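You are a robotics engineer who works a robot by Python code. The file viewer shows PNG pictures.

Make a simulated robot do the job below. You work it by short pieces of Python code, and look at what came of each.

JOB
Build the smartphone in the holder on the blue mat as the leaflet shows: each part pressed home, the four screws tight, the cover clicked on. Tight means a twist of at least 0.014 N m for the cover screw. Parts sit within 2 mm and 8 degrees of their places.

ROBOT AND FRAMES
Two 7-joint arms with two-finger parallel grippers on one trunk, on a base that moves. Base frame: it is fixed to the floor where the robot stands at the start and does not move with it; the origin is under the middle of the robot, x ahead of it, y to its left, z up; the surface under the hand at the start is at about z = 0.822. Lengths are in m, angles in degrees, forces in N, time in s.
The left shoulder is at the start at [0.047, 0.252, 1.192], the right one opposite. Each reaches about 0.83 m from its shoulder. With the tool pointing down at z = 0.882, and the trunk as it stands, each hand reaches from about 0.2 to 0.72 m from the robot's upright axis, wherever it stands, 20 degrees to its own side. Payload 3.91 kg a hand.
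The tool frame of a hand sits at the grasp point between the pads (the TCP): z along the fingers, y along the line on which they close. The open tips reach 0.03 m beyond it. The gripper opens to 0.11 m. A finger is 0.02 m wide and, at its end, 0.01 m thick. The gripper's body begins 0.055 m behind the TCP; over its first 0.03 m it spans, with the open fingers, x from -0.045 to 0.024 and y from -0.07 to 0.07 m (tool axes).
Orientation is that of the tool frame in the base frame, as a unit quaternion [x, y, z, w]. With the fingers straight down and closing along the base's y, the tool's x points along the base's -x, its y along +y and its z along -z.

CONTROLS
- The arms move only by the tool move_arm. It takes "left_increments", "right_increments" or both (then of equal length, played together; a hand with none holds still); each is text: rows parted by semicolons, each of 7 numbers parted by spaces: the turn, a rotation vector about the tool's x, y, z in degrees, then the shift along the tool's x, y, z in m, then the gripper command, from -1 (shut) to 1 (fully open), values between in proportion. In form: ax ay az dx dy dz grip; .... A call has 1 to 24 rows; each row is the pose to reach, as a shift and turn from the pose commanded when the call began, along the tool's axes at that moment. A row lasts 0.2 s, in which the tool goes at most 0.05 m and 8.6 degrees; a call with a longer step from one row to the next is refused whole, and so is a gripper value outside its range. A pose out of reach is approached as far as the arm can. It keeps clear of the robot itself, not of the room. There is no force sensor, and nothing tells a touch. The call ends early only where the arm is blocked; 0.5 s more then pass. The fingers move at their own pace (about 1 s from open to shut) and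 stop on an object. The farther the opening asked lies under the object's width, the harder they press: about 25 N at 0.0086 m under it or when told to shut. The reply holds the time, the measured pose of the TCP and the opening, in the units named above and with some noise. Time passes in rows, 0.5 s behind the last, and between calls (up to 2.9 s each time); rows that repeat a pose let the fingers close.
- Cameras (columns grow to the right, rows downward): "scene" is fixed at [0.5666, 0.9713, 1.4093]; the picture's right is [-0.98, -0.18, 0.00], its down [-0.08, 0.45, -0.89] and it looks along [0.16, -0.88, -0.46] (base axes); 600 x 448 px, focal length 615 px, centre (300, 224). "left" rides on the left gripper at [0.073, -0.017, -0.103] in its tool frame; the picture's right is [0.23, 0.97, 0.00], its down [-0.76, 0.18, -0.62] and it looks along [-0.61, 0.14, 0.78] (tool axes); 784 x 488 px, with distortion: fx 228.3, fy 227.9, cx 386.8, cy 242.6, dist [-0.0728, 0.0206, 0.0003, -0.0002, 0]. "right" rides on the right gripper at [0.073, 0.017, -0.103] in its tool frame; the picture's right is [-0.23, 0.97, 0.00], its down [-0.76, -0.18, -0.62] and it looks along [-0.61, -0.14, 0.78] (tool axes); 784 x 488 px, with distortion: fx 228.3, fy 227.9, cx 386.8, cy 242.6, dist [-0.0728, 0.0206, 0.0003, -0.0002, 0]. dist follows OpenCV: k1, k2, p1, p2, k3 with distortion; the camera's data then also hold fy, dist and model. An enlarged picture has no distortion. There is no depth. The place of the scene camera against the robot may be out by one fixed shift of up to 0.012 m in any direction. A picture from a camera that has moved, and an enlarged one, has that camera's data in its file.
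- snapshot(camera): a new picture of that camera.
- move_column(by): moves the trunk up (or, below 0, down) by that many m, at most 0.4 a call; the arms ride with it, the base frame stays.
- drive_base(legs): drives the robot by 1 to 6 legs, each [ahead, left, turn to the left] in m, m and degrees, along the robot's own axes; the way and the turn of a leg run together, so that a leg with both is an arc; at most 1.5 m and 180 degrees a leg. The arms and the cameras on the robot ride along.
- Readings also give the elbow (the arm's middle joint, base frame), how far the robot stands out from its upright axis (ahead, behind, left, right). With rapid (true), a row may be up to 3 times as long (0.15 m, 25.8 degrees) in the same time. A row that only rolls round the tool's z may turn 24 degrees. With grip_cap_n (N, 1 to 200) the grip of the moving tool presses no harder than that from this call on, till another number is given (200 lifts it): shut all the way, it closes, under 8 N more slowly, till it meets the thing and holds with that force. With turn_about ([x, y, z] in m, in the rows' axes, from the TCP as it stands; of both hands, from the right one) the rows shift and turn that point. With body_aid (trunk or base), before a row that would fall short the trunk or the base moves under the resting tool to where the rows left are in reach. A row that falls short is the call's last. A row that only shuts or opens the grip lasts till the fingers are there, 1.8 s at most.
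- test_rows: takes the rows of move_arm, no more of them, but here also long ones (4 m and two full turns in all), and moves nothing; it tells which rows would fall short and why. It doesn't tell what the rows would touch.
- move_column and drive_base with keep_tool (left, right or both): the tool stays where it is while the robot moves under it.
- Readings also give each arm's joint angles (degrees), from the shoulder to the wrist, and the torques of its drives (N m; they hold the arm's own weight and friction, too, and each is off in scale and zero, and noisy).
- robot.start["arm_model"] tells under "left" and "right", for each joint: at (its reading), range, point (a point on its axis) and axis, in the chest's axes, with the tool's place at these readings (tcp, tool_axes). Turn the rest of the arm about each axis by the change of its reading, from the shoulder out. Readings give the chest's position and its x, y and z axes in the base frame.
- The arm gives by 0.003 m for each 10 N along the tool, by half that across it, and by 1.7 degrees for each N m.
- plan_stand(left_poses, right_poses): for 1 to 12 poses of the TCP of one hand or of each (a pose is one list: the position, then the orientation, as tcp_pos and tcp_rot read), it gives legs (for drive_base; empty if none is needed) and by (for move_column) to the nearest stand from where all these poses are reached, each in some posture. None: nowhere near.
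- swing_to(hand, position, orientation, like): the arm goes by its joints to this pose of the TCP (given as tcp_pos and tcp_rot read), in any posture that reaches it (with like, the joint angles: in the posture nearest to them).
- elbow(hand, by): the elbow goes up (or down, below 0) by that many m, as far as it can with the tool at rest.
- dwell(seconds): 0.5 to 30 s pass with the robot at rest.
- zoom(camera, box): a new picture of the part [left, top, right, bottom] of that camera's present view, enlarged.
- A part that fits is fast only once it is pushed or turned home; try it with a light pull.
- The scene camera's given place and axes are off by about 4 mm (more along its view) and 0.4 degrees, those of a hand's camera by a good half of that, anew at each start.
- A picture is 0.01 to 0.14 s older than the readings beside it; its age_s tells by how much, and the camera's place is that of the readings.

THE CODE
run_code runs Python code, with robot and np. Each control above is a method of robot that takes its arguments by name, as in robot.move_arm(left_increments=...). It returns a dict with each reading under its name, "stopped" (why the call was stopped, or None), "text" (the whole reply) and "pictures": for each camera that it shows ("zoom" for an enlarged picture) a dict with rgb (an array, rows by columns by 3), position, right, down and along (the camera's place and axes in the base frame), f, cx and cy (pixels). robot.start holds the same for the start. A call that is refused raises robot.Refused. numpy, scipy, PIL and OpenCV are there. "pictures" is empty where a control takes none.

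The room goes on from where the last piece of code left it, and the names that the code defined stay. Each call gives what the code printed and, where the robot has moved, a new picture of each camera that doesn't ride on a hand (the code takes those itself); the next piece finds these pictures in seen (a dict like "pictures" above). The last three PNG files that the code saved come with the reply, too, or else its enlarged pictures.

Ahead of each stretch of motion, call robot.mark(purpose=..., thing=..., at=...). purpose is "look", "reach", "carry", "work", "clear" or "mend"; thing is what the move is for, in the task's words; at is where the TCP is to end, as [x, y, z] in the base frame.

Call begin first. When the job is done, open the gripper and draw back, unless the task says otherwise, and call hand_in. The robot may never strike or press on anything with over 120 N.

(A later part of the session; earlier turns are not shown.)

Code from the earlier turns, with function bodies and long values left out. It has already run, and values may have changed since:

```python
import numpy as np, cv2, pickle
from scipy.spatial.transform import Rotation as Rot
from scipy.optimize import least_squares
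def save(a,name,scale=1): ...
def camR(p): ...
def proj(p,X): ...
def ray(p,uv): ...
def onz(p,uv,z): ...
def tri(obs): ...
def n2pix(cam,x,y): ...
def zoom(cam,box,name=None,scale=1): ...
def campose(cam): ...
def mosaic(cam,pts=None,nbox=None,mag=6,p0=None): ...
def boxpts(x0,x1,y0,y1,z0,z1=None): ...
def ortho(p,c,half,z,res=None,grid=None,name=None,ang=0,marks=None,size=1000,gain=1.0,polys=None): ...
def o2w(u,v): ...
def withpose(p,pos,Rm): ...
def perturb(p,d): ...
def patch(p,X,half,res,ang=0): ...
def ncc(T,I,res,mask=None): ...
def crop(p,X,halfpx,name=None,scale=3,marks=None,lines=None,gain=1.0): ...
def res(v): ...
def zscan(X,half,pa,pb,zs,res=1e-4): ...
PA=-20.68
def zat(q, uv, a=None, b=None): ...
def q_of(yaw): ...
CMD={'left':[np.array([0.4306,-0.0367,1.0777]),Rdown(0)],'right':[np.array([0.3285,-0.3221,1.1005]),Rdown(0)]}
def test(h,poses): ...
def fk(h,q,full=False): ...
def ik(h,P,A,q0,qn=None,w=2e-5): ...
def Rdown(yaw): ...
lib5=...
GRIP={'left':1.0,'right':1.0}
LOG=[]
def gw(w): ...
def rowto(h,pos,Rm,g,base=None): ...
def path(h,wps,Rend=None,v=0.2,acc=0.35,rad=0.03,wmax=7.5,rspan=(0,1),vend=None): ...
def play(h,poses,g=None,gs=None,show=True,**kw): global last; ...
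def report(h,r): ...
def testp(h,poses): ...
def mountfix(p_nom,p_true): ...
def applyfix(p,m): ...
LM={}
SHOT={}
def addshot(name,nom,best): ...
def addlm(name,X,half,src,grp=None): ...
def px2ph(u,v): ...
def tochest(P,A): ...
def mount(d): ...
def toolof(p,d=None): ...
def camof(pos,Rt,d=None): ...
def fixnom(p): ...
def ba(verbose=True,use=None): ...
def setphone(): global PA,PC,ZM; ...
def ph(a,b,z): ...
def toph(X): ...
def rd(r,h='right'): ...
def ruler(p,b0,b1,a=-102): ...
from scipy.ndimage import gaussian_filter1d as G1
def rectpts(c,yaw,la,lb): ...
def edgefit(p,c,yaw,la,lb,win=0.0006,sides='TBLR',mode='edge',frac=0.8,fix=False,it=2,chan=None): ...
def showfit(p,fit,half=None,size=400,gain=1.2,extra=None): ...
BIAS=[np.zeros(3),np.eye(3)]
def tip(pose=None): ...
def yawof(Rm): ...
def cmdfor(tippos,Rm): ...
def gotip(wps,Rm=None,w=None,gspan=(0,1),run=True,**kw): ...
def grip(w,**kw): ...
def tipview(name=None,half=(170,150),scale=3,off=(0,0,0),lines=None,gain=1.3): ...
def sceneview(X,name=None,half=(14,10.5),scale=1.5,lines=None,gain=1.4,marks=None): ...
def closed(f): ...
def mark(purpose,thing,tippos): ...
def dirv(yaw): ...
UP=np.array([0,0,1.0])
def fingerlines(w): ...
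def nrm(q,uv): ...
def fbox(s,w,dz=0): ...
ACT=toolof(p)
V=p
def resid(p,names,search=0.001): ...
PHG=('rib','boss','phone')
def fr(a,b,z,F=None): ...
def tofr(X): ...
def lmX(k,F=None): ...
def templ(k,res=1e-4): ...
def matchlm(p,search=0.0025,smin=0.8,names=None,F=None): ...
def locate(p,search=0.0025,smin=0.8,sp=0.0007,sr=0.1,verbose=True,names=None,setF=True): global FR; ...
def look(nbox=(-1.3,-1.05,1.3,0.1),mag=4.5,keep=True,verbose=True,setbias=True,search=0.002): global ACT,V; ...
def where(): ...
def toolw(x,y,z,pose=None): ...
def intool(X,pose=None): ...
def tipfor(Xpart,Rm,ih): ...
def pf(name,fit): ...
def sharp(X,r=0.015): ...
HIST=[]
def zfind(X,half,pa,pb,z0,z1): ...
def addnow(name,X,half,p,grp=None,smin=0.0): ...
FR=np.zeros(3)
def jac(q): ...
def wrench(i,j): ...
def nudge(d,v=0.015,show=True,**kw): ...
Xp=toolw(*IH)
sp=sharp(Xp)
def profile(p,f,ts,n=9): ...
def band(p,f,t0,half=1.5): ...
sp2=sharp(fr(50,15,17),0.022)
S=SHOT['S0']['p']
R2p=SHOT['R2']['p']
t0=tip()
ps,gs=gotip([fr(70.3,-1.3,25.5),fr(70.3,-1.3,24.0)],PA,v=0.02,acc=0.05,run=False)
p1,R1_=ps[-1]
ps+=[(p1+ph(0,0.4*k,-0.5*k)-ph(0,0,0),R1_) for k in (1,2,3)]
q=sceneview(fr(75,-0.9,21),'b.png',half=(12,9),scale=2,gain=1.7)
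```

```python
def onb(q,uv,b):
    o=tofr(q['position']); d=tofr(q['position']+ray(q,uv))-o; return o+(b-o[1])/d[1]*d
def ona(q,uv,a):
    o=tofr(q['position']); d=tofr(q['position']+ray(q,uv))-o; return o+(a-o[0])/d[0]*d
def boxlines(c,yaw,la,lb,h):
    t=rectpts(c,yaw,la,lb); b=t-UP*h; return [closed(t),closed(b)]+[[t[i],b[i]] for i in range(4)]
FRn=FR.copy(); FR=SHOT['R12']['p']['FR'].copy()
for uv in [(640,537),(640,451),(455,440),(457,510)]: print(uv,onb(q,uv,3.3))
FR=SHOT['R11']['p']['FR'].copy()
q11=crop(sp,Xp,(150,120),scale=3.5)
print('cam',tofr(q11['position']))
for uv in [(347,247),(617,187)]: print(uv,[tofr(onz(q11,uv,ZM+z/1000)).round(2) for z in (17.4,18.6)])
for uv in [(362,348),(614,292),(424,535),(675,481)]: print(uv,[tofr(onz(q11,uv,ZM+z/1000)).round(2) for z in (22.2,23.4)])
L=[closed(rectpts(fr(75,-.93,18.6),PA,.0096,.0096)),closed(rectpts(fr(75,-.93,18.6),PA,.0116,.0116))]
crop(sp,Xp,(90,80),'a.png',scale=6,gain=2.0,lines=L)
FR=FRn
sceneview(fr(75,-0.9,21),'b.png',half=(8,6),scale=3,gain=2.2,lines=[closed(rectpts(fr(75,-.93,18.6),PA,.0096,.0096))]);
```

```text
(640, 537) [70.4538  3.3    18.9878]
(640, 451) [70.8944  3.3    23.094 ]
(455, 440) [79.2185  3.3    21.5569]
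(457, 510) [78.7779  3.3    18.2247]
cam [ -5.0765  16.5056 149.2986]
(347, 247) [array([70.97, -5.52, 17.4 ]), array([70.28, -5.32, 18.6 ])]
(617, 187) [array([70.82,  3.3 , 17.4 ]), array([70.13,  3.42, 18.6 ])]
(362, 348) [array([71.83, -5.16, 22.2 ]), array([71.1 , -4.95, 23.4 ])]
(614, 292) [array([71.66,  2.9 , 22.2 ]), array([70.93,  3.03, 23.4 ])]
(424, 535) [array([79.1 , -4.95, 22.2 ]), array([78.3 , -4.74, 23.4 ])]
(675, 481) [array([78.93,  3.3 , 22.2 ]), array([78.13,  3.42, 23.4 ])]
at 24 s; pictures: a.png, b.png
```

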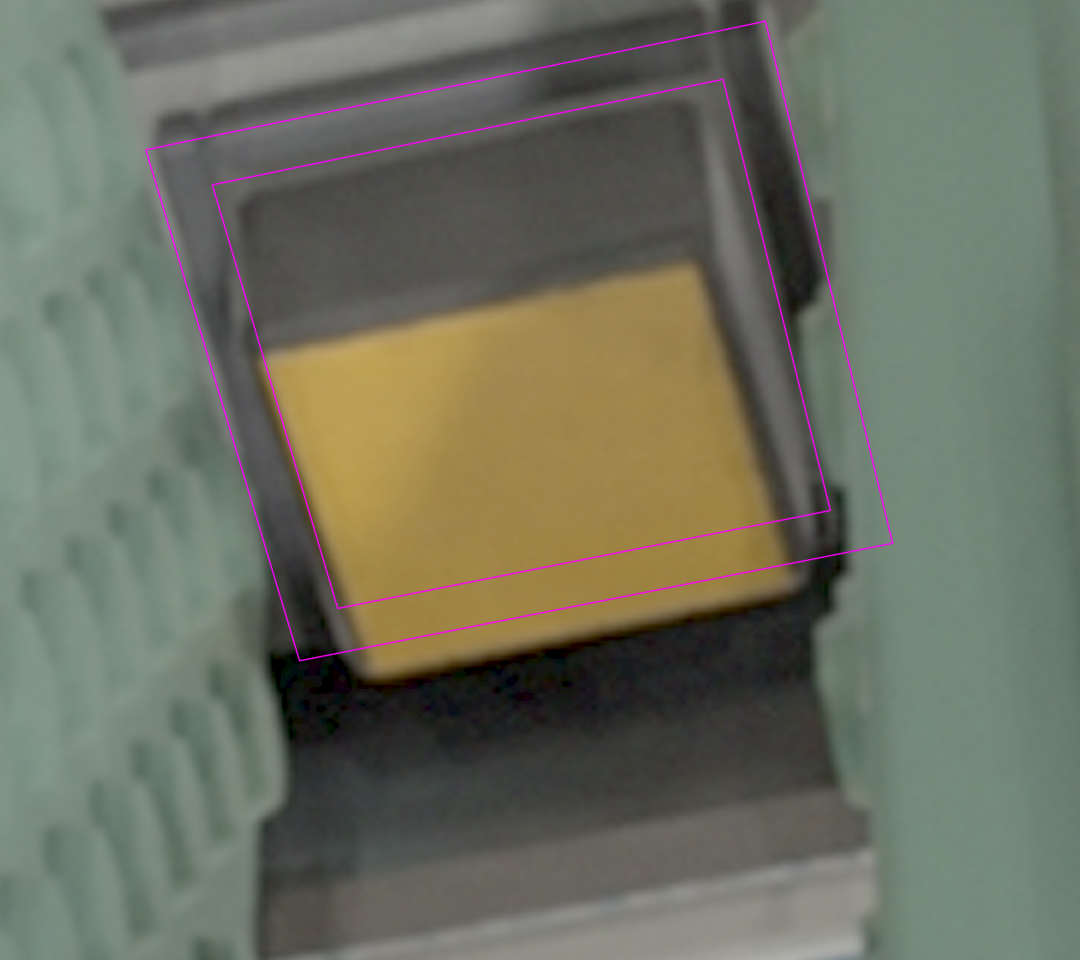

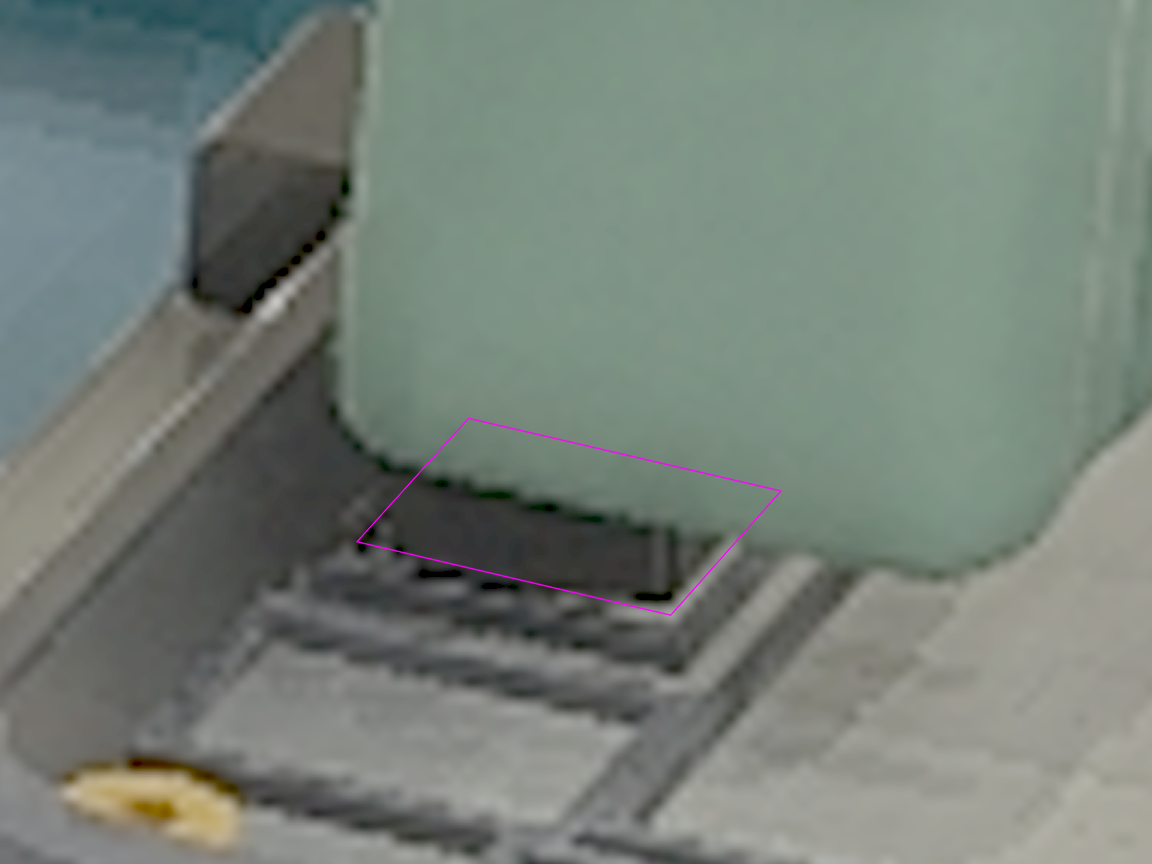

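```python
def dph(a,b,z): return ph(a,b,z)-ph(0,0,0)
p1,R1_=CMD['right']
play('right',[(p1+dph(0.5*k,-0.1*k,0),R1_) for k in (1,2,3,4)]); print(last['right_joint torques'])
look(setbias=False)
sceneview(fr(75,-0.9,21),'b.png',half=(8,6),scale=3,gain=2.2,lines=[closed(rectpts(fr(75,-.93,18.6),PA,.0096,.0096))]);
```

```text
t 24.9 tcp [ 0.4839 -0.2283  0.8743] -cmd mm [0.2 1.  0.5] rot err [-0.04  0.23  0.15] w 0.0 q [81.0, 63.7, -75.2, 107.7, -105.9, 82.4, -115.9] elb [0.2428, -0.4133, 1.1132] chest [0.0691, 0.1208, 1.1996]
[12.06, 5.03, 8.25, 1.28, 0.07, -0.05, 0.01]
located on 29 of 29 (11 frame) median 0.05 shift [ 0.  -0.6  0.2] turn [0.02 0.   0.01] FR [-0.4  -0.12  0.  ]
R14 tip(frame) [71.06 -1.21 22.26] yaw-PA 0.08 tilt [0.07 0.06] act-cmd mm [-0.5   0.63 -0.71]
at 25 s; pictures: scene, b.png
```

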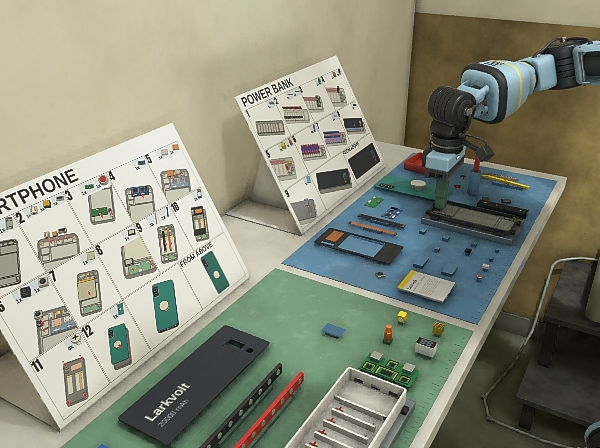

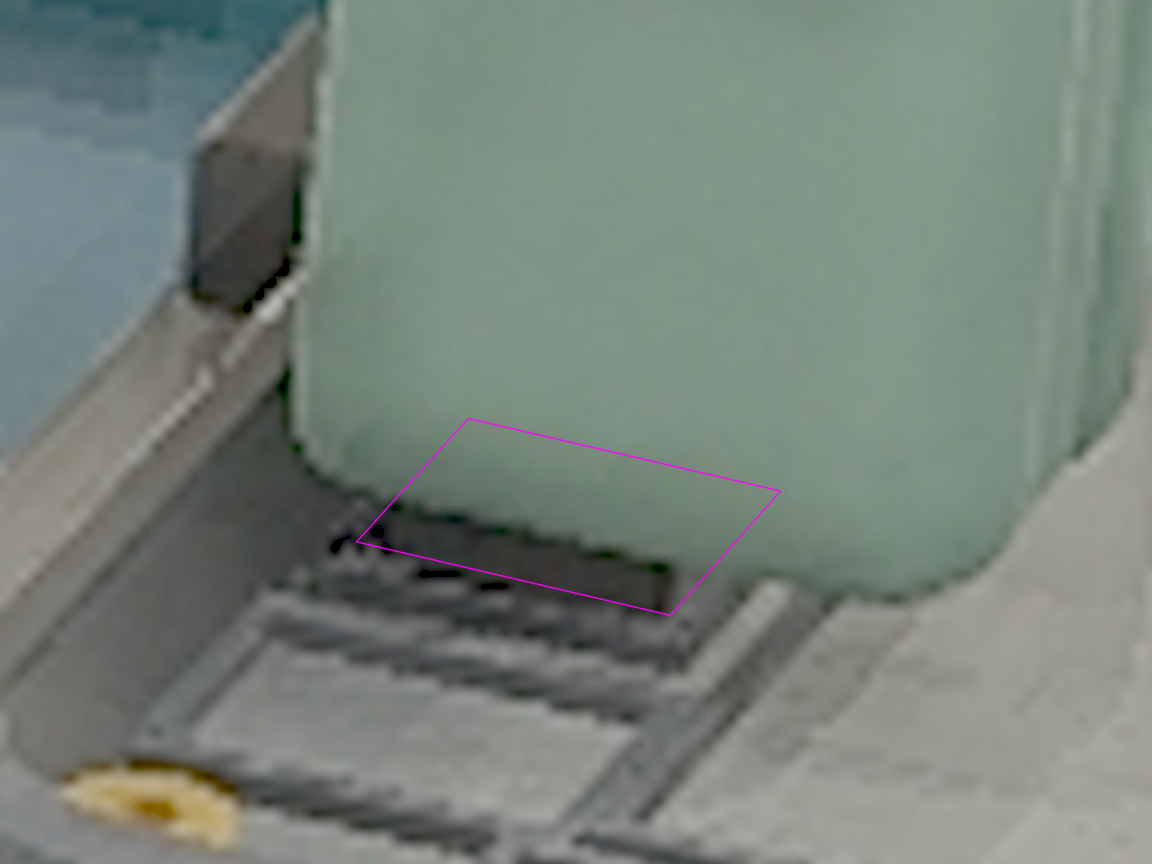

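```python
nudge(dph(-0.3,0,-4.2)); print(last['right_joint torques'],wrench(-2,-1))
look(setbias=False)
sceneview(fr(75,-0.9,21),'b.png',half=(8,6),scale=3,gain=2.2,lines=[closed(rectpts(fr(75,-.93,18.6),PA,.0096,.0096))]);
```

```text
t 25.7 tcp [ 0.485  -0.2271  0.8739] -cmd mm [1.6 2.1 4.3] rot err [ 0.12 -0.15  0.15] w 0.0 q [80.9, 63.5, -75.2, 107.4, -106.0, 82.4, -116.0] elb [0.2421, -0.4163, 1.112] chest [0.0695, 0.121, 1.1993]
[8.86, 3.86, 6.0, 0.19, -0.19, -0.52, 0.04] [  3.0585   0.7956 -10.2563]
located on 31 of 31 (12 frame) median 0.05 shift [ 0.2 -1.4 -0. ] turn [ 0.02 -0.   -0.06] FR [0.11 0.03 0.07]
R15 tip(frame) [71.35 -0.81 22.01] yaw-PA 0.05 tilt [ 0.02 -0.1 ] act-cmd mm [0.68 0.85 3.24]
at 26 s; pictures: scene, b.png
```

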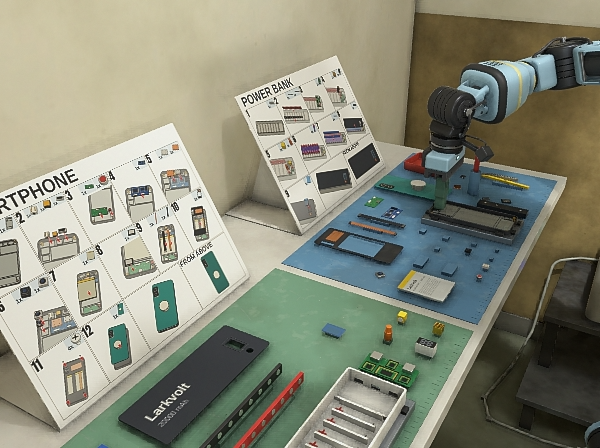

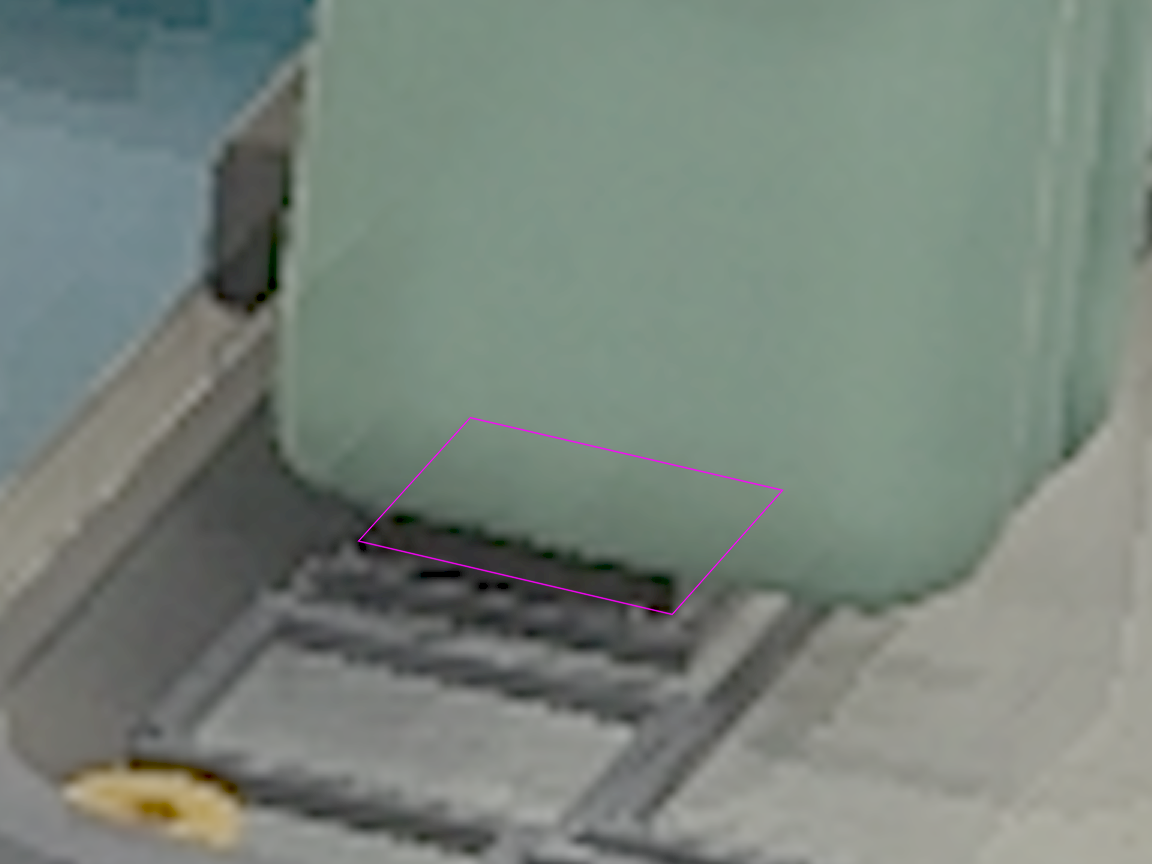

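```python
BIAS[0]=np.array([0.0005,0.0006,-0.0010])
ps,gs=gotip([fr(70.6,-0.9,22.0),fr(70.0,-0.9,24.0)],PA,v=0.03,acc=0.06,run=False)
n=len(ps); ps+=[ps[-1]]; gs=[gw(0)]*n+[gw(0.014)]
play('right',ps,gs=gs)
look(); sp=sharp(fr(75,-0.9,22))
for z in (21.9,22.1): pf('orange',edgefit(sp,fr(75,-1,z),PA,.0081,.0081,chan=[1,0.3,-1.3],win=0.001))
crop(sp,fr(75,-0.9,21),(110,90),'a.png',scale=5,gain=1.8,lines=[closed(rectpts(fr(75,-.93,18.6),PA,.0096,.0096))]);
```

```text
t 27.0 tcp [ 0.4833 -0.2286  0.8739] -cmd mm [ 0.9 -0.1 -1.9] rot err [0.05 0.09 0.26] w 0.014 q [81.0, 63.8, -75.0, 107.9, -105.8, 82.7, -115.8] elb [0.2446, -0.4176, 1.1139] chest [0.0699, 0.1207, 1.1996]
located on 26 of 26 (10 frame) median 0.05 shift [-0.   0.7 -0.2] turn [ 0.09  0.07 -0.11] FR [0.06 0.03 0.06]
R16 tip(frame) [70.15 -1.59 24.14] yaw-PA 0.06 tilt [0.04 0.06] act-cmd mm [ 0.38 -0.11 -0.86]
orange fr [74.74 -0.94 21.9 ] yaw-PA 0.70 size 8.08 x 8.03 res 0.004
orange fr [74.63 -0.91 22.1 ] yaw-PA 0.69 size 8.07 x 8.02 res 0.003
at 27 s; pictures: scene, a.png
```

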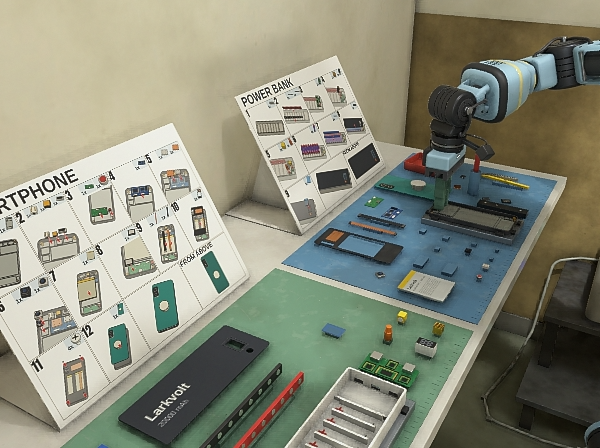

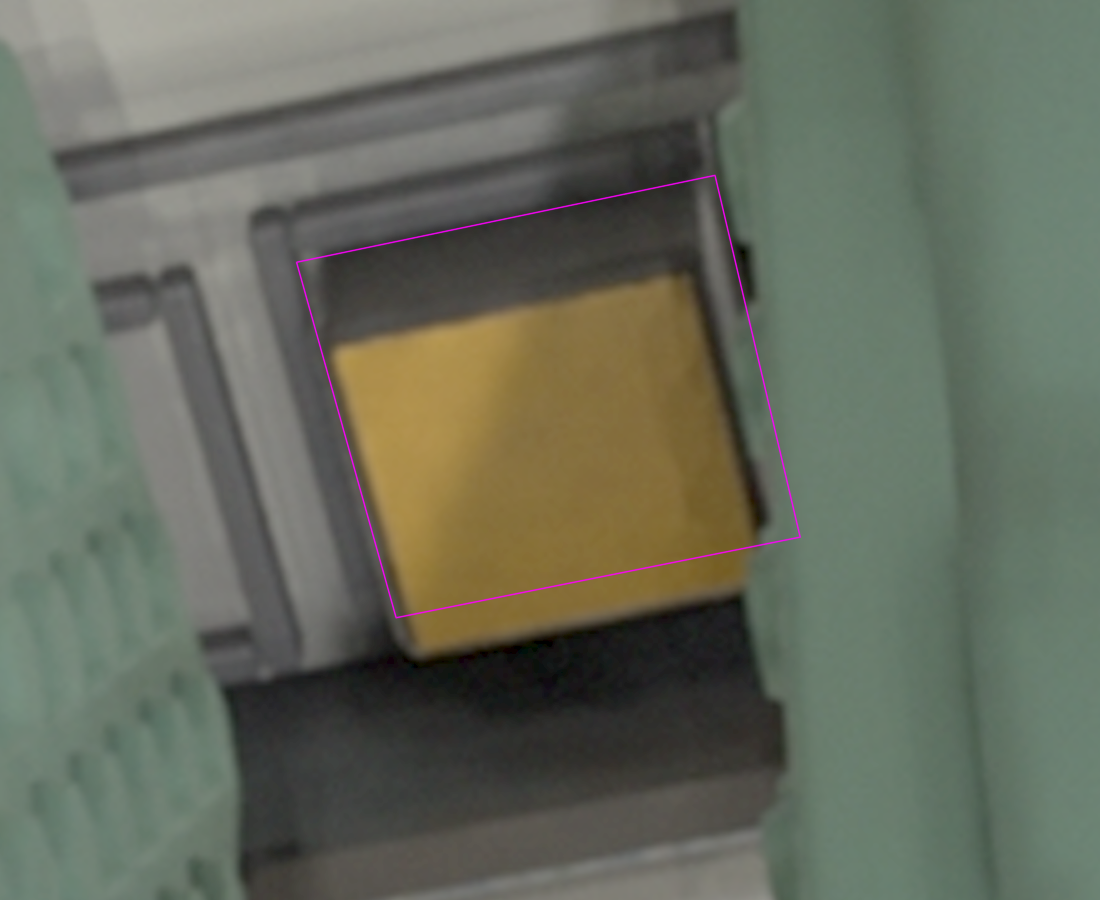

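```python
BIAS[0]=np.array([0.0005,0.0002,-0.00047])
gotip([fr(69.4,-0.9,19.9)],PA,v=0.03,acc=0.06,show=False)
grip(None,grip_cap_n=4)
nudge(UP*0.0025); print(last['right_joint torques'])
look(setbias=False); sp=sharp(fr(75,-0.9,22))
f_=edgefit(sp,fr(75,-1,23),PA,.0081,.0081,chan=[1,0.3,-1.3],win=0.001,fix=True,sides='TBR'); pf('orange',f_)
print(resid(V,[k for k in LM if LM[k]['grp'] in PHG],0.002))
crop(sp,fr(75,-0.9,21),(110,90),'a.png',scale=5,gain=1.8,lines=[closed(rectpts(fr(75,-.93,18.6),PA,.0096,.0096))])
sceneview(fr(65,10,21),'b.png',half=(24,18),scale=1,gain=1.8);
```

```text
t 29.0 tcp [ 0.4812 -0.2282  0.8699] -cmd mm [-0.6 -0.3 -1.3] rot err [0.09 0.16 0.32] w 0.0082 q [80.5, 63.6, -75.2, 107.8, -106.2, 82.2, -115.7] elb [0.2421, -0.4191, 1.1112] chest [0.0698, 0.1207, 1.1996]
t 29.7 tcp [ 0.4815 -0.2281  0.8738] -cmd mm [-0.3 -0.2  0.1] rot err [0.09 0.16 0.32] w 0.0082 q [80.7, 63.7, -75.1, 108.0, -106.0, 82.5, -115.7] elb [0.2437, -0.4155, 1.1112] chest [0.0698, 0.1207, 1.1996]
[12.55, 5.9, 7.9, 1.5, 0.12, 0.02, 0.06]
located on 25 of 26 (11 frame) median 0.06 shift [ 0.4 -0.1  0. ] turn [ 0.05  0.01 -0.04] FR [ 0.02 -0.03  0.02]
R17 tip(frame) [69.11 -0.99 22.02] yaw-PA 0.08 tilt [0.04 0.04] act-cmd mm [ 0.13  0.1  -0.85]
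orange fr [75.73 -1.3  23.  ] yaw-PA 0.72 size 8.10 x 8.10 res 0.021
{'bTL': [-0.03, 0.03], 'bTR': [-0.08, 0.03], 'rib2': [0.02, -0.09], 'rib3': [0.01, -0.06], 'rib4': [-0.02, -0.04], 'rib5': [-0.05, 0.02], 'ribb0': [0.02, 0.0], 'ribb1': [0.01, 0.0], 'ribb2': [0.01, -0.01], 'ribb3': [0.08, 0.11], 'ribb4': [0.04, 0.03], 'ribb5': [0.08, 0.15]}
at 30 s; pictures: scene, a.png, b.png
```

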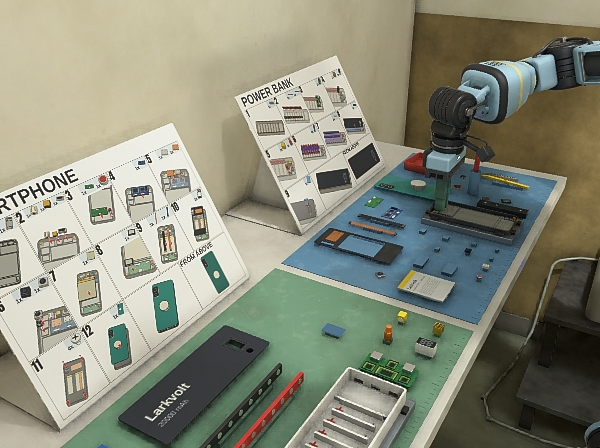

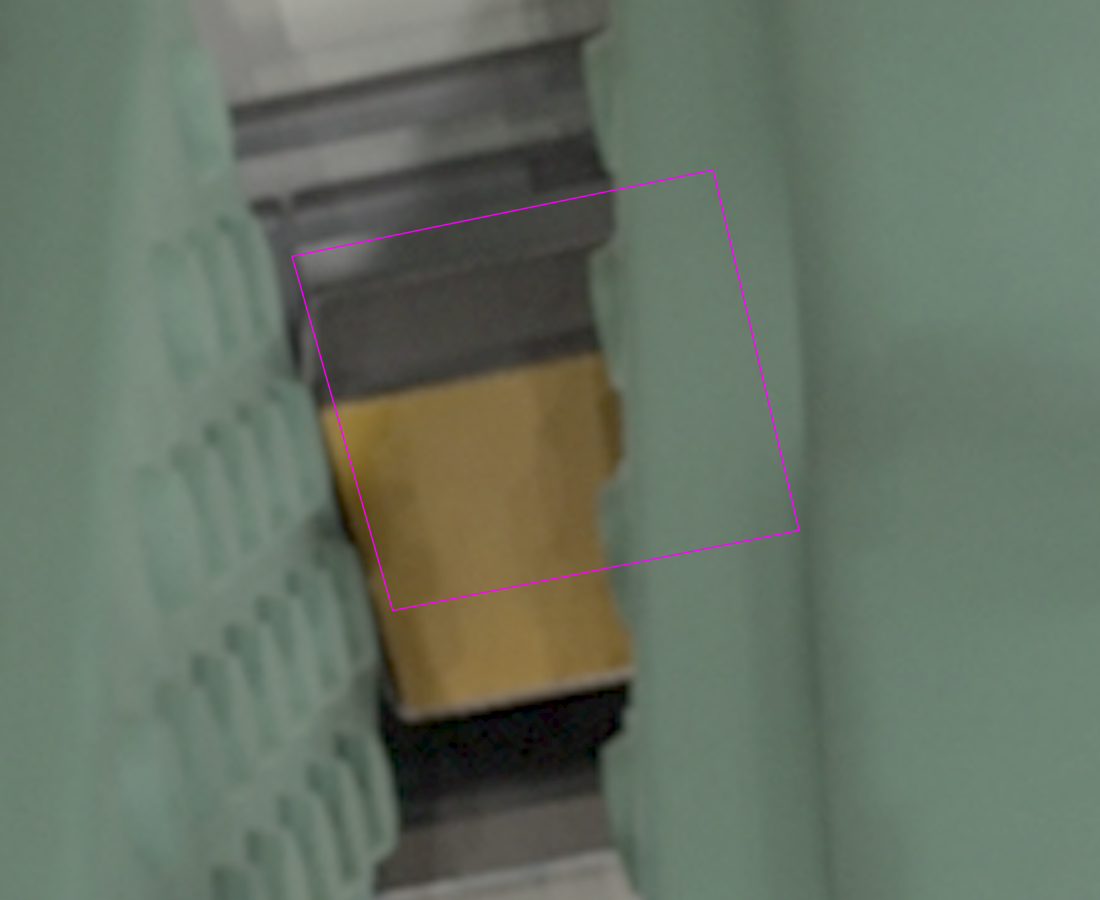

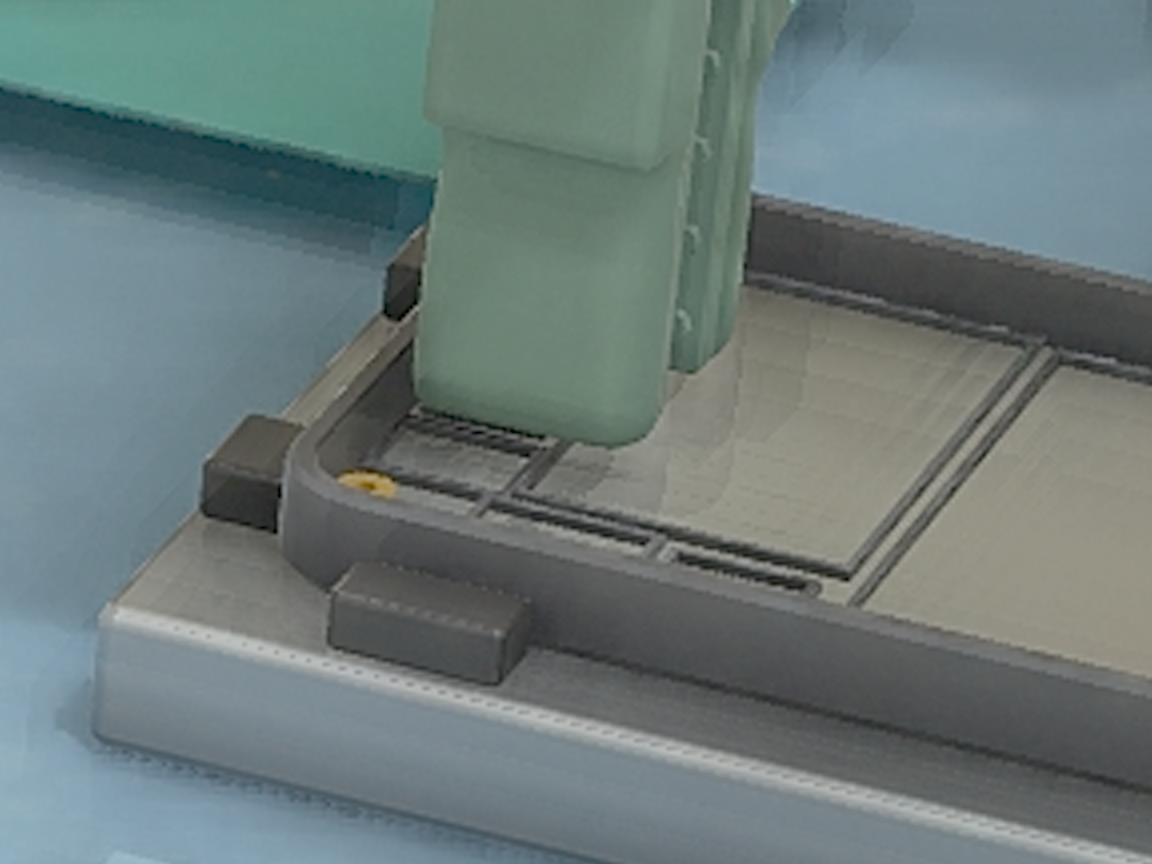

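```python
for i,L_ in enumerate(LOG): print(i,L_['h'],L_['r']['clock'],toph(L_['cmd'][0]-UP*0.03).round(2),L_['r']['right_joint angles'])
print([(h['n'],h['log']) for h in HIST])
DATA={}
for n,i in (('R2',1),('R3',2),('R4',4),('R5',7),('R6',8)): DATA[i]=(n,toolof(SHOT[n]['p']))
for h in HIST: DATA[h['log']-1]=(h['n'],h['act'])
for i,(n,a) in DATA.items():
    c=LOG[i]['cmd']; e=np.r_[a[0]-c[0],Rot.from_matrix(a[1]@c[1].T).as_rotvec()]
    J=jac(LOG[i]['r']['right_joint angles'])
    print(i,n,(e[:3]*1000).round(2),np.degrees(e[3:]).round(2),np.degrees(np.linalg.pinv(J)@e).round(2))
q2=np.array(LOG[1]['r']['right_joint angles']); q3_=np.array(LOG[2]['r']['right_joint angles']); J=jac((q2+q3_)/2); print(q3_-q2, np.linalg.pinv(J)@J@(q3_-q2))
```

```text
0 left 3.5 [-328.91  508.95  209.2 ] [4.2, 116.6, 27.3, 134.0, -65.6, 78.5, -128.3]
1 right 9.4 [-29.91 193.31 109.2 ] [92.6, 35.6, -76.0, 116.0, -102.0, 99.3, -107.6]
2 right 11.3 [-29.76 194.31   8.76] [83.7, 35.1, -82.3, 110.6, -113.3, 89.7, -111.3]
3 right 12.0 [-30.22 193.81   7.2 ] [83.7, 35.1, -82.5, 110.6, -113.7, 90.0, -110.6]
4 right 13.0 [-30.22 193.81   7.2 ] [83.6, 35.1, -82.5, 110.7, -113.9, 89.8, -110.6]
5 right 13.6 [-30.22 193.81   7.2 ] [83.6, 35.1, -82.5, 110.8, -113.9, 89.8, -110.6]
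6 right 14.3 [-32.22 192.74   8.88] [83.5, 35.2, -82.6, 111.2, -114.0, 89.9, -110.1]
7 right 15.1 [-32.22 192.74   8.88] [83.6, 35.2, -82.5, 111.1, -113.7, 90.1, -110.3]
8 right 17.8 [67.92 -1.37 21.52] [81.0, 63.7, -75.6, 107.9, -105.9, 82.1, -115.6]
9 right 18.7 [67.65 -2.1  19.51] [80.8, 63.7, -75.7, 107.9, -106.2, 81.9, -115.5]
10 right 19.2 [67.61 -1.6  17.6 ] [80.7, 63.8, -75.7, 108.0, -106.2, 81.8, -115.5]
11 right 19.8 [67.61 -1.6  15.6 ] [80.7, 63.8, -75.7, 108.0, -106.3, 81.7, -115.5]
12 right 20.7 [67.61 -1.6  17.1 ] [80.6, 63.9, -75.6, 108.3, -106.5, 81.5, -115.3]
13 right 22.1 [69.11 -2.17 32.1 ] [81.7, 64.2, -74.9, 108.7, -105.2, 83.4, -115.5]
14 right 23.9 [69.38 -1.36 22.97] [81.0, 63.8, -75.2, 108.1, -105.9, 82.6, -115.6]
15 right 24.9 [71.38 -1.76 22.97] [81.0, 63.7, -75.2, 107.7, -105.9, 82.4, -115.9]
16 right 25.7 [71.08 -1.76 18.77] [80.9, 63.5, -75.2, 107.4, -106.0, 82.4, -116.0]
17 right 27.0 [69.86 -1.52 25.  ] [81.0, 63.8, -75.0, 107.9, -105.8, 82.7, -115.8]
18 right 28.0 [69.07 -1.16 20.37] [80.5, 63.6, -75.2, 107.8, -106.2, 82.2, -115.7]
19 right 29.0 [69.07 -1.16 20.37] [80.5, 63.6, -75.2, 107.8, -106.2, 82.2, -115.7]
20 right 29.7 [69.07 -1.16 22.87] [80.7, 63.7, -75.1, 108.0, -106.0, 82.5, -115.7]
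[('R8', 10), ('R9', 11), ('R10', 12), ('R11', 13), ('R12', 14), ('R13', 15), ('R14', 16), ('R15', 17), ('R16', 18), ('R17', 21)]
1 R2 [ 0.05 -0.09 -0.44] [-0.22  0.01 -0.23] [ 0.02 -0.1  -0.1  -0.07 -0.08  0.14  0.26]
2 R3 [0.62 0.27 0.16] [0.06 0.14 0.06] [ 0.04 -0.08  0.06 -0.22  0.2  -0.01 -0.21]
4 R4 [0.82 0.02 0.42] [ 0.01 -0.07 -0.13] [ 0.05 -0.03  0.05 -0.09 -0.    0.    0.05]
7 R5 [ 0.62  0.51 -1.05] [-0.14 -0.02  0.03] [-0.01 -0.21 -0.11 -0.27 -0.13  0.02 -0.05]
8 R6 [ 1.53  0.65 -0.48] [0.01 0.06 0.  ] [ 0.06 -0.31 -0.01 -0.38  0.02  0.06 -0.09]
9 R8 [ 1.29  0.54 -0.47] [-0.02 -0.03 -0.02] [ 0.03 -0.24 -0.02 -0.27 -0.07  0.   -0.01]
10 R9 [1.11 0.1  1.42] [-0.03 -0.09  0.  ] [ 0.17 -0.07  0.08 -0.07  0.05  0.16 -0.02]
11 R10 [1.   0.15 3.38] [-0.04 -0.22  0.02] [0.31 0.06 0.17 0.2  0.09 0.28 0.06]
12 R11 [1.   1.18 1.94] [-0.03 -0.47  0.06] [ 0.14  0.01  0.09  0.34 -0.27 -0.05  0.26]
13 R12 [ 0.06  0.68 -0.93] [ 0.03 -0.02  0.05] [-0.08 -0.1  -0.05 -0.03 -0.09 -0.11  0.03]
14 R13 [-0.01  0.31  0.52] [ 0.06 -0.03  0.09] [ 0.03  0.02  0.03  0.07  0.06  0.   -0.06]
15 R14 [-0.5   0.63 -0.71] [0.1  0.03 0.12] [-0.09 -0.01 -0.03  0.05  0.01 -0.11 -0.06]
16 R15 [0.68 0.85 3.24] [ 0.05 -0.12  0.09] [0.29 0.01 0.17 0.21 0.19 0.3  0.03]
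17 R16 [ 0.38 -0.11 -0.86] [0.07 0.04 0.11] [-0.06 -0.06 -0.02 -0.19  0.04 -0.12 -0.24]
20 R17 [ 0.13  0.1  -0.85] [0.12 0.08 0.19] [-0.06 -0.06 -0.02 -0.16  0.09 -0.12 -0.3 ]
[ -8.9  -0.5  -6.3  -5.4 -11.3  -9.6  -3.7] [ -8.7723  -0.48    -6.4521  -5.4    -11.2308  -9.7084  -3.6654]
at 30 s; pictures: none, as the robot has not moved
```

```python
def seg(i):
    a=LOG[i-1]['cmd']; b=LOG[i]['cmd']; mids=[]
    if i==8: mids=[a[0]+UP*0.04,np.r_[b[0][:2],b[0][2]+0.029]]
    if i==13: mids=[a[0]+UP*0.009]
    if i==14: mids=[b[0]+dph(0,-1.2,3),b[0]+dph(0,-1.2,1.5)]
    if i==17: mids=[b[0]+dph(0.6,0,-2)]
    P=[a[0]]+mids+[b[0]]; Rs=[a[1]]+([a[1],b[1]] if i==8 else [b[1]]*len(mids))+[b[1]]
    out=[]
    for k in range(len(P)-1):
        q=LOG[i-1 if (i==8 and k==0) else i]['r']['right_joint angles']; J=jac(q)
        if i==8 and k==1: out.append(np.array(LOG[8]['r']['right_joint angles'])-LOG[7]['r']['right_joint angles']); continue
        out.append(np.degrees(np.linalg.pinv(J)@np.r_[P[k+1]-P[k],Rot.from_matrix(Rs[k+1]@Rs[k].T).as_rotvec()]))
    return out
SEG={i:seg(i) for i in range(2,21)}; JJ={i:jac(LOG[i]['r']['right_joint angles']) for i in DATA}
EE={i:np.r_[a[0]-LOG[i]['cmd'][0],Rot.from_matrix(a[1]@LOG[i]['cmd'][1].T).as_rotvec()] for i,(n,a) in DATA.items()}
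free=[2,4,7,8,9,13,15,17,20]
W_=np.array([1e3,1e3,1e3,150,150,60])
def sim(dl):
    e=-np.array([1,-1,-1,-1,-1,1,1])*dl; out={1:e.copy()}
    for i in range(2,21):
        for dq in SEG[i]: e=np.clip(e-dq,-dl,dl)
        out[i]=e.copy()
    return out
def rr(v):
    o=sim(v[:7]); return np.concatenate([(JJ[i]@np.radians(o[i])-EE[i])*W_+(v[7:13] if i<8 else v[13:19]) for i in free]+[(v[:7]-0.06)/0.5,(v[7:13]-v[13:19])*0.2])
best=None
for s0 in (0.03,0.06,0.12):
    s=least_squares(rr,np.r_[np.full(7,s0),np.zeros(12)],bounds=(np.r_[np.zeros(7),np.full(12,-9)],9),loss='soft_l1',f_scale=0.15)
    if best is None or s.cost<best.cost: best=s
print(best.x.round(3)); 
for i,x in zip(free,best.fun[:6*len(free)].reshape(-1,6)): print(i,x.round(2),(sim(best.x[:7])[i]/best.x[:7].clip(1e-6)).round(1))
```

```text
[ 0.02   0.     0.025  0.024  0.     0.     0.045  0.531  0.197 -0.173 -0.034 -0.014 -0.01   0.443  0.422 -0.625  0.15   0.039  0.093]
2 [ 0.03  0.05 -0.02 -0.11 -0.47 -0.11] [1. 0. 1. 1. 0. 0. 1.]
4 [ 0.03  0.14 -0.39 -0.04  0.09  0.14] [ 1.  0.  1. -1.  0. -0. -1.]
7 [-0.07 -0.43  0.7   0.27  0.07 -0.01] [ 0.1 -0.  -1.  -1.  -0.  -0.  -1. ]
8 [-0.93 -0.09  0.16  0.16 -0.22  0.06] [1. 0. 1. 1. 0. 0. 1.]
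9 [-0.68  0.03  0.16  0.24 -0.    0.09] [ 1. -0.  1.  1.  0.  0.  1.]
13 [ 0.23 -0.4  -0.    0.03  0.21 -0.02] [-1. -0. -1. -1. -0. -0.  1.]
15 [ 0.73 -0.08 -0.06 -0.09  0.01 -0.06] [-1.   0.  -0.3  1.  -0.  -0.   1. ]
17 [-0.09  0.39 -0.08 -0.09  0.04  0.01] [-1. -0. -1. -1. -0. -0. -1.]
20 [ 0.15  0.18 -0.09 -0.2  -0.05 -0.08] [-1. -0. -1. -1. -0. -0. -1.]
at 30 s; pictures: none, as the robot has not moved
```

```python
ZT=21.9+(tofr(tip())[2]-19.9)
f_=edgefit(sp,fr(75,-1,ZT),PA,.0081,.0081,chan=[1,0.3,-1.3],win=0.001,fix=True,sides='TBR'); pf('orange',f_); IH=intool(f_[0]); IH[1]=0; print(IH)
mark('mend','orange-topped module (step 2)',tip())
p1,R1_=CMD['right']
play('right',[(p1+UP*z,R1_) for z in (0.001,0.0035,0.005,0.0035,0.001,-0.0004)],g=-1,grip_cap_n=22)
def heldfit():
    global sp
    Xp=toolw(*IH); sp=sharp(Xp); f_=edgefit(sp,Xp,yawof(ACT[1]),.0081,.0081,chan=[1,0.3,-1.3],sides='TBR',fix=True); pf('orange',f_); print(tofr(Xp),intool(f_[0])); return f_
look(); f_=heldfit()
```

```text
orange fr [75.11 -1.14 24.02] yaw-PA 0.63 size 8.10 x 8.10 res 0.011
[-6.0052  0.     27.9947]
t 31.4 tcp [ 0.4815 -0.2282  0.8741] -cmd mm [-0.3 -0.3  0.8] rot err [0.09 0.16 0.32] w 0.0081 q [80.7, 63.7, -75.0, 108.0, -106.0, 82.5, -115.7] elb [0.2437, -0.4155, 1.1112] chest [0.0698, 0.1207, 1.1996]
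located on 26 of 26 (11 frame) median 0.06 shift [ 0.4 -0.2  0.1] turn [ 0.06  0.01 -0.05] FR [ 0.02 -0.03  0.01]
R18 tip(frame) [69.13 -1.11 22.33] yaw-PA 0.07 tilt [0.05 0.04] act-cmd mm [ 0.11 -0.02 -0.14]
orange fr [75.17 -1.24 24.32] yaw-PA 0.61 size 8.10 x 8.10 res 0.019
[75.135  -1.1058 24.3249] [-6.0376 -0.1376 27.9946]
at 31 s; pictures: scene, 477_zoom.png, 478_zoom.png, 480_zoom.png
```

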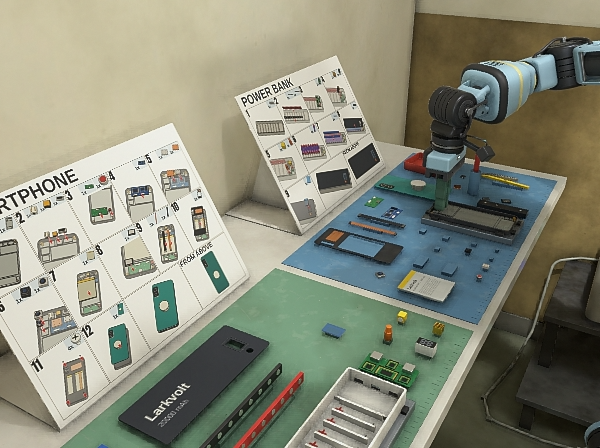

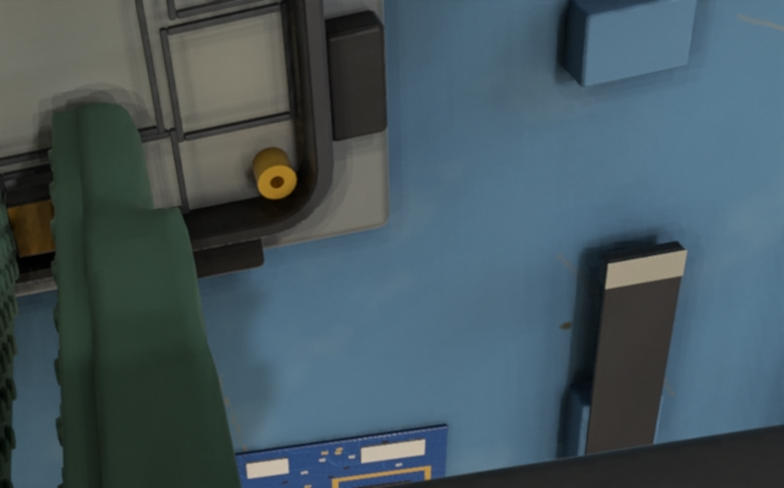

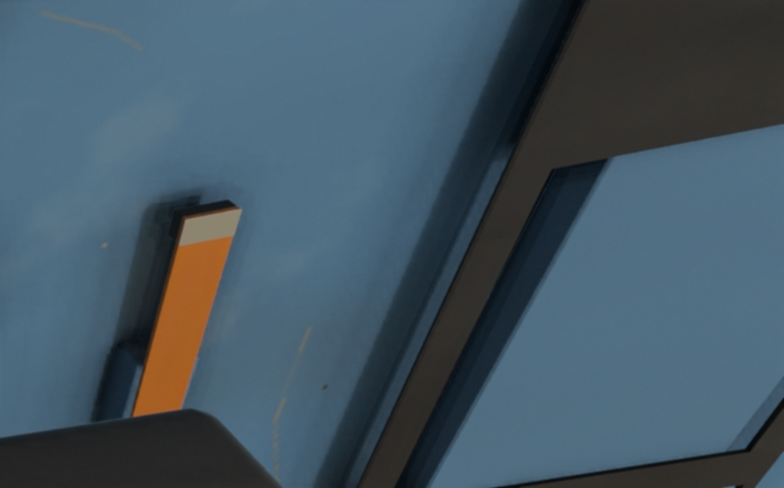

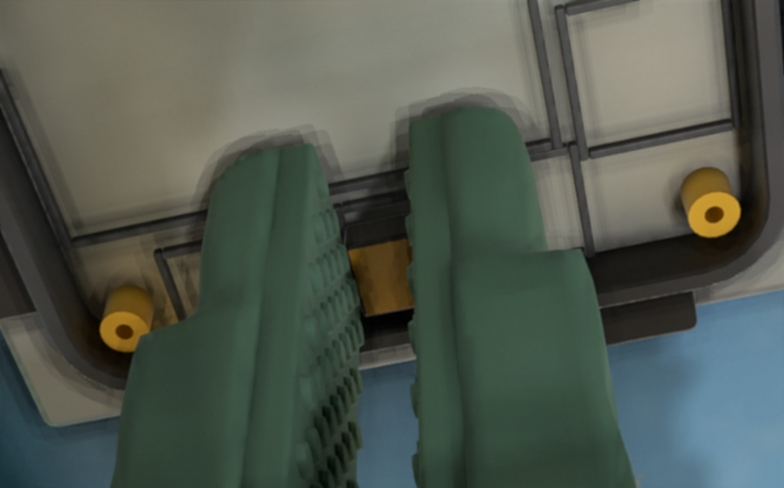

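```python
IH[1]=-0.13
def blank(): save(np.zeros((8,8,3)),'none.png')
p1,R1_=CMD['right']
mark('work','orange-topped module (step 2)',tip()-UP*0.0024)
play('right',[(p1+dph(-0.15,0.35,-0.4),R1_),(p1+dph(-0.15,0.35,-1.5),R1_),(p1+dph(-0.15,0.35,-2.8),R1_)]); print(last['right_joint torques'])
look(setbias=False); f_=heldfit()
crop(sp,fr(75,-0.9,21),(110,90),'a.png',scale=4,gain=1.8);
```

```text
t 32.2 tcp [ 0.4814 -0.2266  0.8713] -cmd mm [-0.4  0.9  0.8] rot err [0.07 0.04 0.32] w 0.0081 q [80.5, 63.6, -75.0, 108.0, -106.3, 82.4, -115.5] elb [0.2453, -0.4175, 1.1134] chest [0.0695, 0.1209, 1.1997]
[10.53, 4.23, 7.03, 1.0, 0.07, -0.09, 0.03]
located on 26 of 27 (11 frame) median 0.06 shift [-0.4  0.1 -1. ] turn [ 0.09  0.07 -0.04] FR [ 0.02 -0.01  0.02]
R19 tip(frame) [68.79 -0.3  20.71] yaw-PA 0.05 tilt [ 0.01 -0.03] act-cmd mm [0.07 0.51 1.04]
orange fr [74.82 -0.43 22.72] yaw-PA 0.81 size 8.10 x 8.10 res 0.019
[74.7981 -0.4318 22.7213] [-6.0307 -0.1329 27.9947]
at 32 s; pictures: scene, a.png
```

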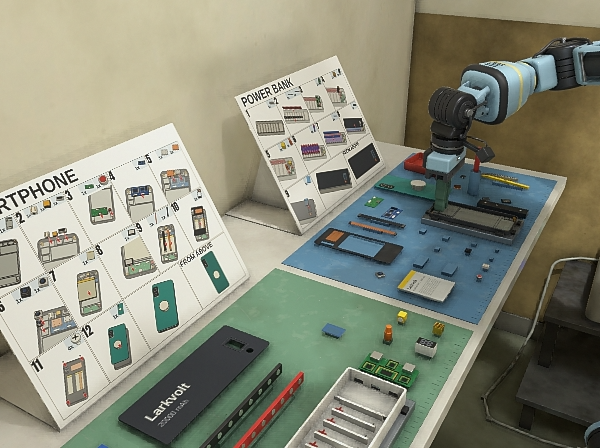

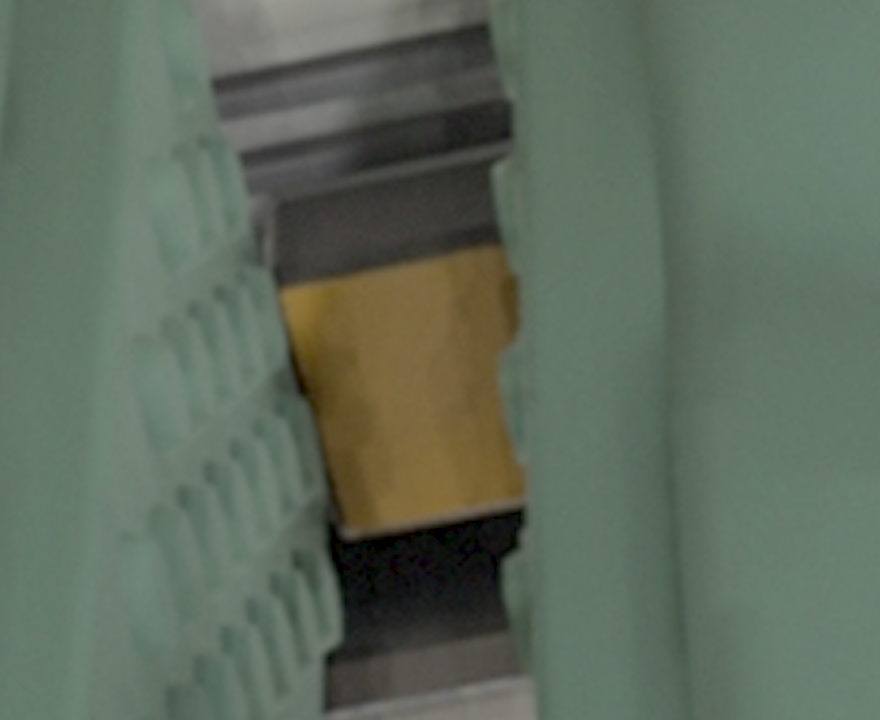

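```python
lib5=lib5.replace("LOG.append(dict(h=h,","LOG.append(dict(h=h,rows=ch,"); keepL,keepG=LOG,GRIP; exec(lib5); LOG,GRIP=keepL,keepG; open('lib5.py','w').write(lib5)
f_=edgefit(sp,fr(74.5,-0.4,23.35),PA,.0081,.0081,chan=[1,0.3,-1.3],fix=True,sides='TBR'); pf('orange',f_); IH=intool(f_[0]); print(IH)
p1,R1_=CMD['right']
play('right',[(p1+dph(0,0,1.0),R1_),(p1+dph(0.25,-0.15,1.9),R1_),(p1+dph(0.5,-0.3,1.9),R1_)]); print(last['right_joint torques'])
look(); f_=heldfit()
crop(sp,fr(75,-0.9,21),(110,90),'a.png',scale=4,gain=1.8);
```

```text
orange fr [74.44 -0.33 23.35] yaw-PA 0.67 size 8.10 x 8.10 res 0.002
[-5.6524 -0.0276 27.3658]
t 33.3 tcp [ 0.4825 -0.2278  0.8714] -cmd mm [ 0.4  0.2 -1. ] rot err [ 0.05 -0.07  0.21] w 0.0081 q [80.5, 63.6, -75.0, 108.0, -106.4, 82.4, -115.5] elb [0.2422, -0.4167, 1.1106] chest [0.0698, 0.1207, 1.1996]
[11.77, 5.64, 8.27, 1.13, 0.09, -0.05, 0.06]
located on 27 of 27 (11 frame) median 0.06 shift [-0.5  0.1 -1. ] turn [ 0.09  0.07 -0.05] FR [ 0.02 -0.01  0.01]
R20 tip(frame) [69.11 -0.9  20.75] yaw-PA 0.07 tilt [-0.09 -0.03] act-cmd mm [-0.2   0.35 -0.82]
orange fr [74.76 -0.93 23.39] yaw-PA 0.28 size 8.10 x 8.10 res 0.006
[74.7618 -0.9174 23.3892] [-5.6513 -0.0436 27.3658]
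at 33 s; pictures: scene, a.png
```

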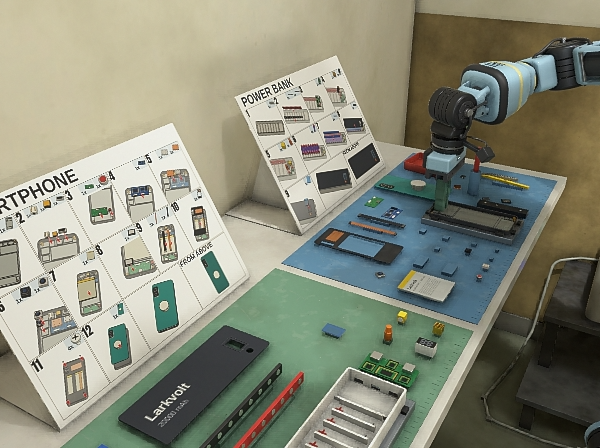

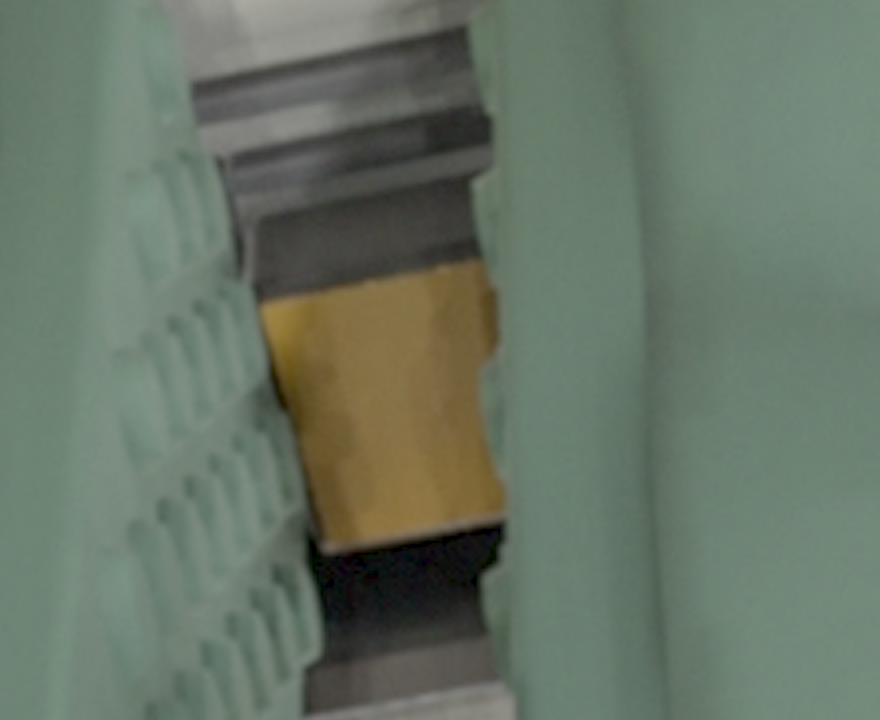

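```python
p1,R1_=CMD['right']
play('right',[(p1+dph(0.3,0,-0.3),R1_),(p1+dph(0.3,0,-1.3),R1_),(p1+dph(0.3,0,-2.4),R1_)]); print(last['right_joint torques'])
look(setbias=False); f_=heldfit()
crop(sp,fr(75,-0.9,21),(110,90),'a.png',scale=4,gain=1.8);
```

```text
t 34.2 tcp [ 0.4829 -0.2267  0.8704] -cmd mm [0.5 1.4 0.4] rot err [0.07 0.04 0.21] w 0.0081 q [80.4, 63.4, -75.1, 107.7, -106.5, 82.4, -115.6] elb [0.2435, -0.4137, 1.1082] chest [0.0697, 0.1208, 1.1996]
[11.36, 4.66, 7.7, 0.65, 0.03, -0.14, 0.04]
located on 25 of 26 (11 frame) median 0.06 shift [-0.2 -0.8 -0.9] turn [-0.04 -0.   -0.04] FR [0.34 0.07 0.04]
R21 tip(frame) [69.54 -0.57 19.31] yaw-PA 0.03 tilt [-0.1  -0.01] act-cmd mm [0.38 0.62 0.14]
orange fr [75.19 -0.59 21.95] yaw-PA 0.37 size 8.10 x 8.10 res 0.004
[75.1857 -0.5912 21.9477] [-5.6601 -0.0272 27.3658]
at 34 s; pictures: scene, a.png
```

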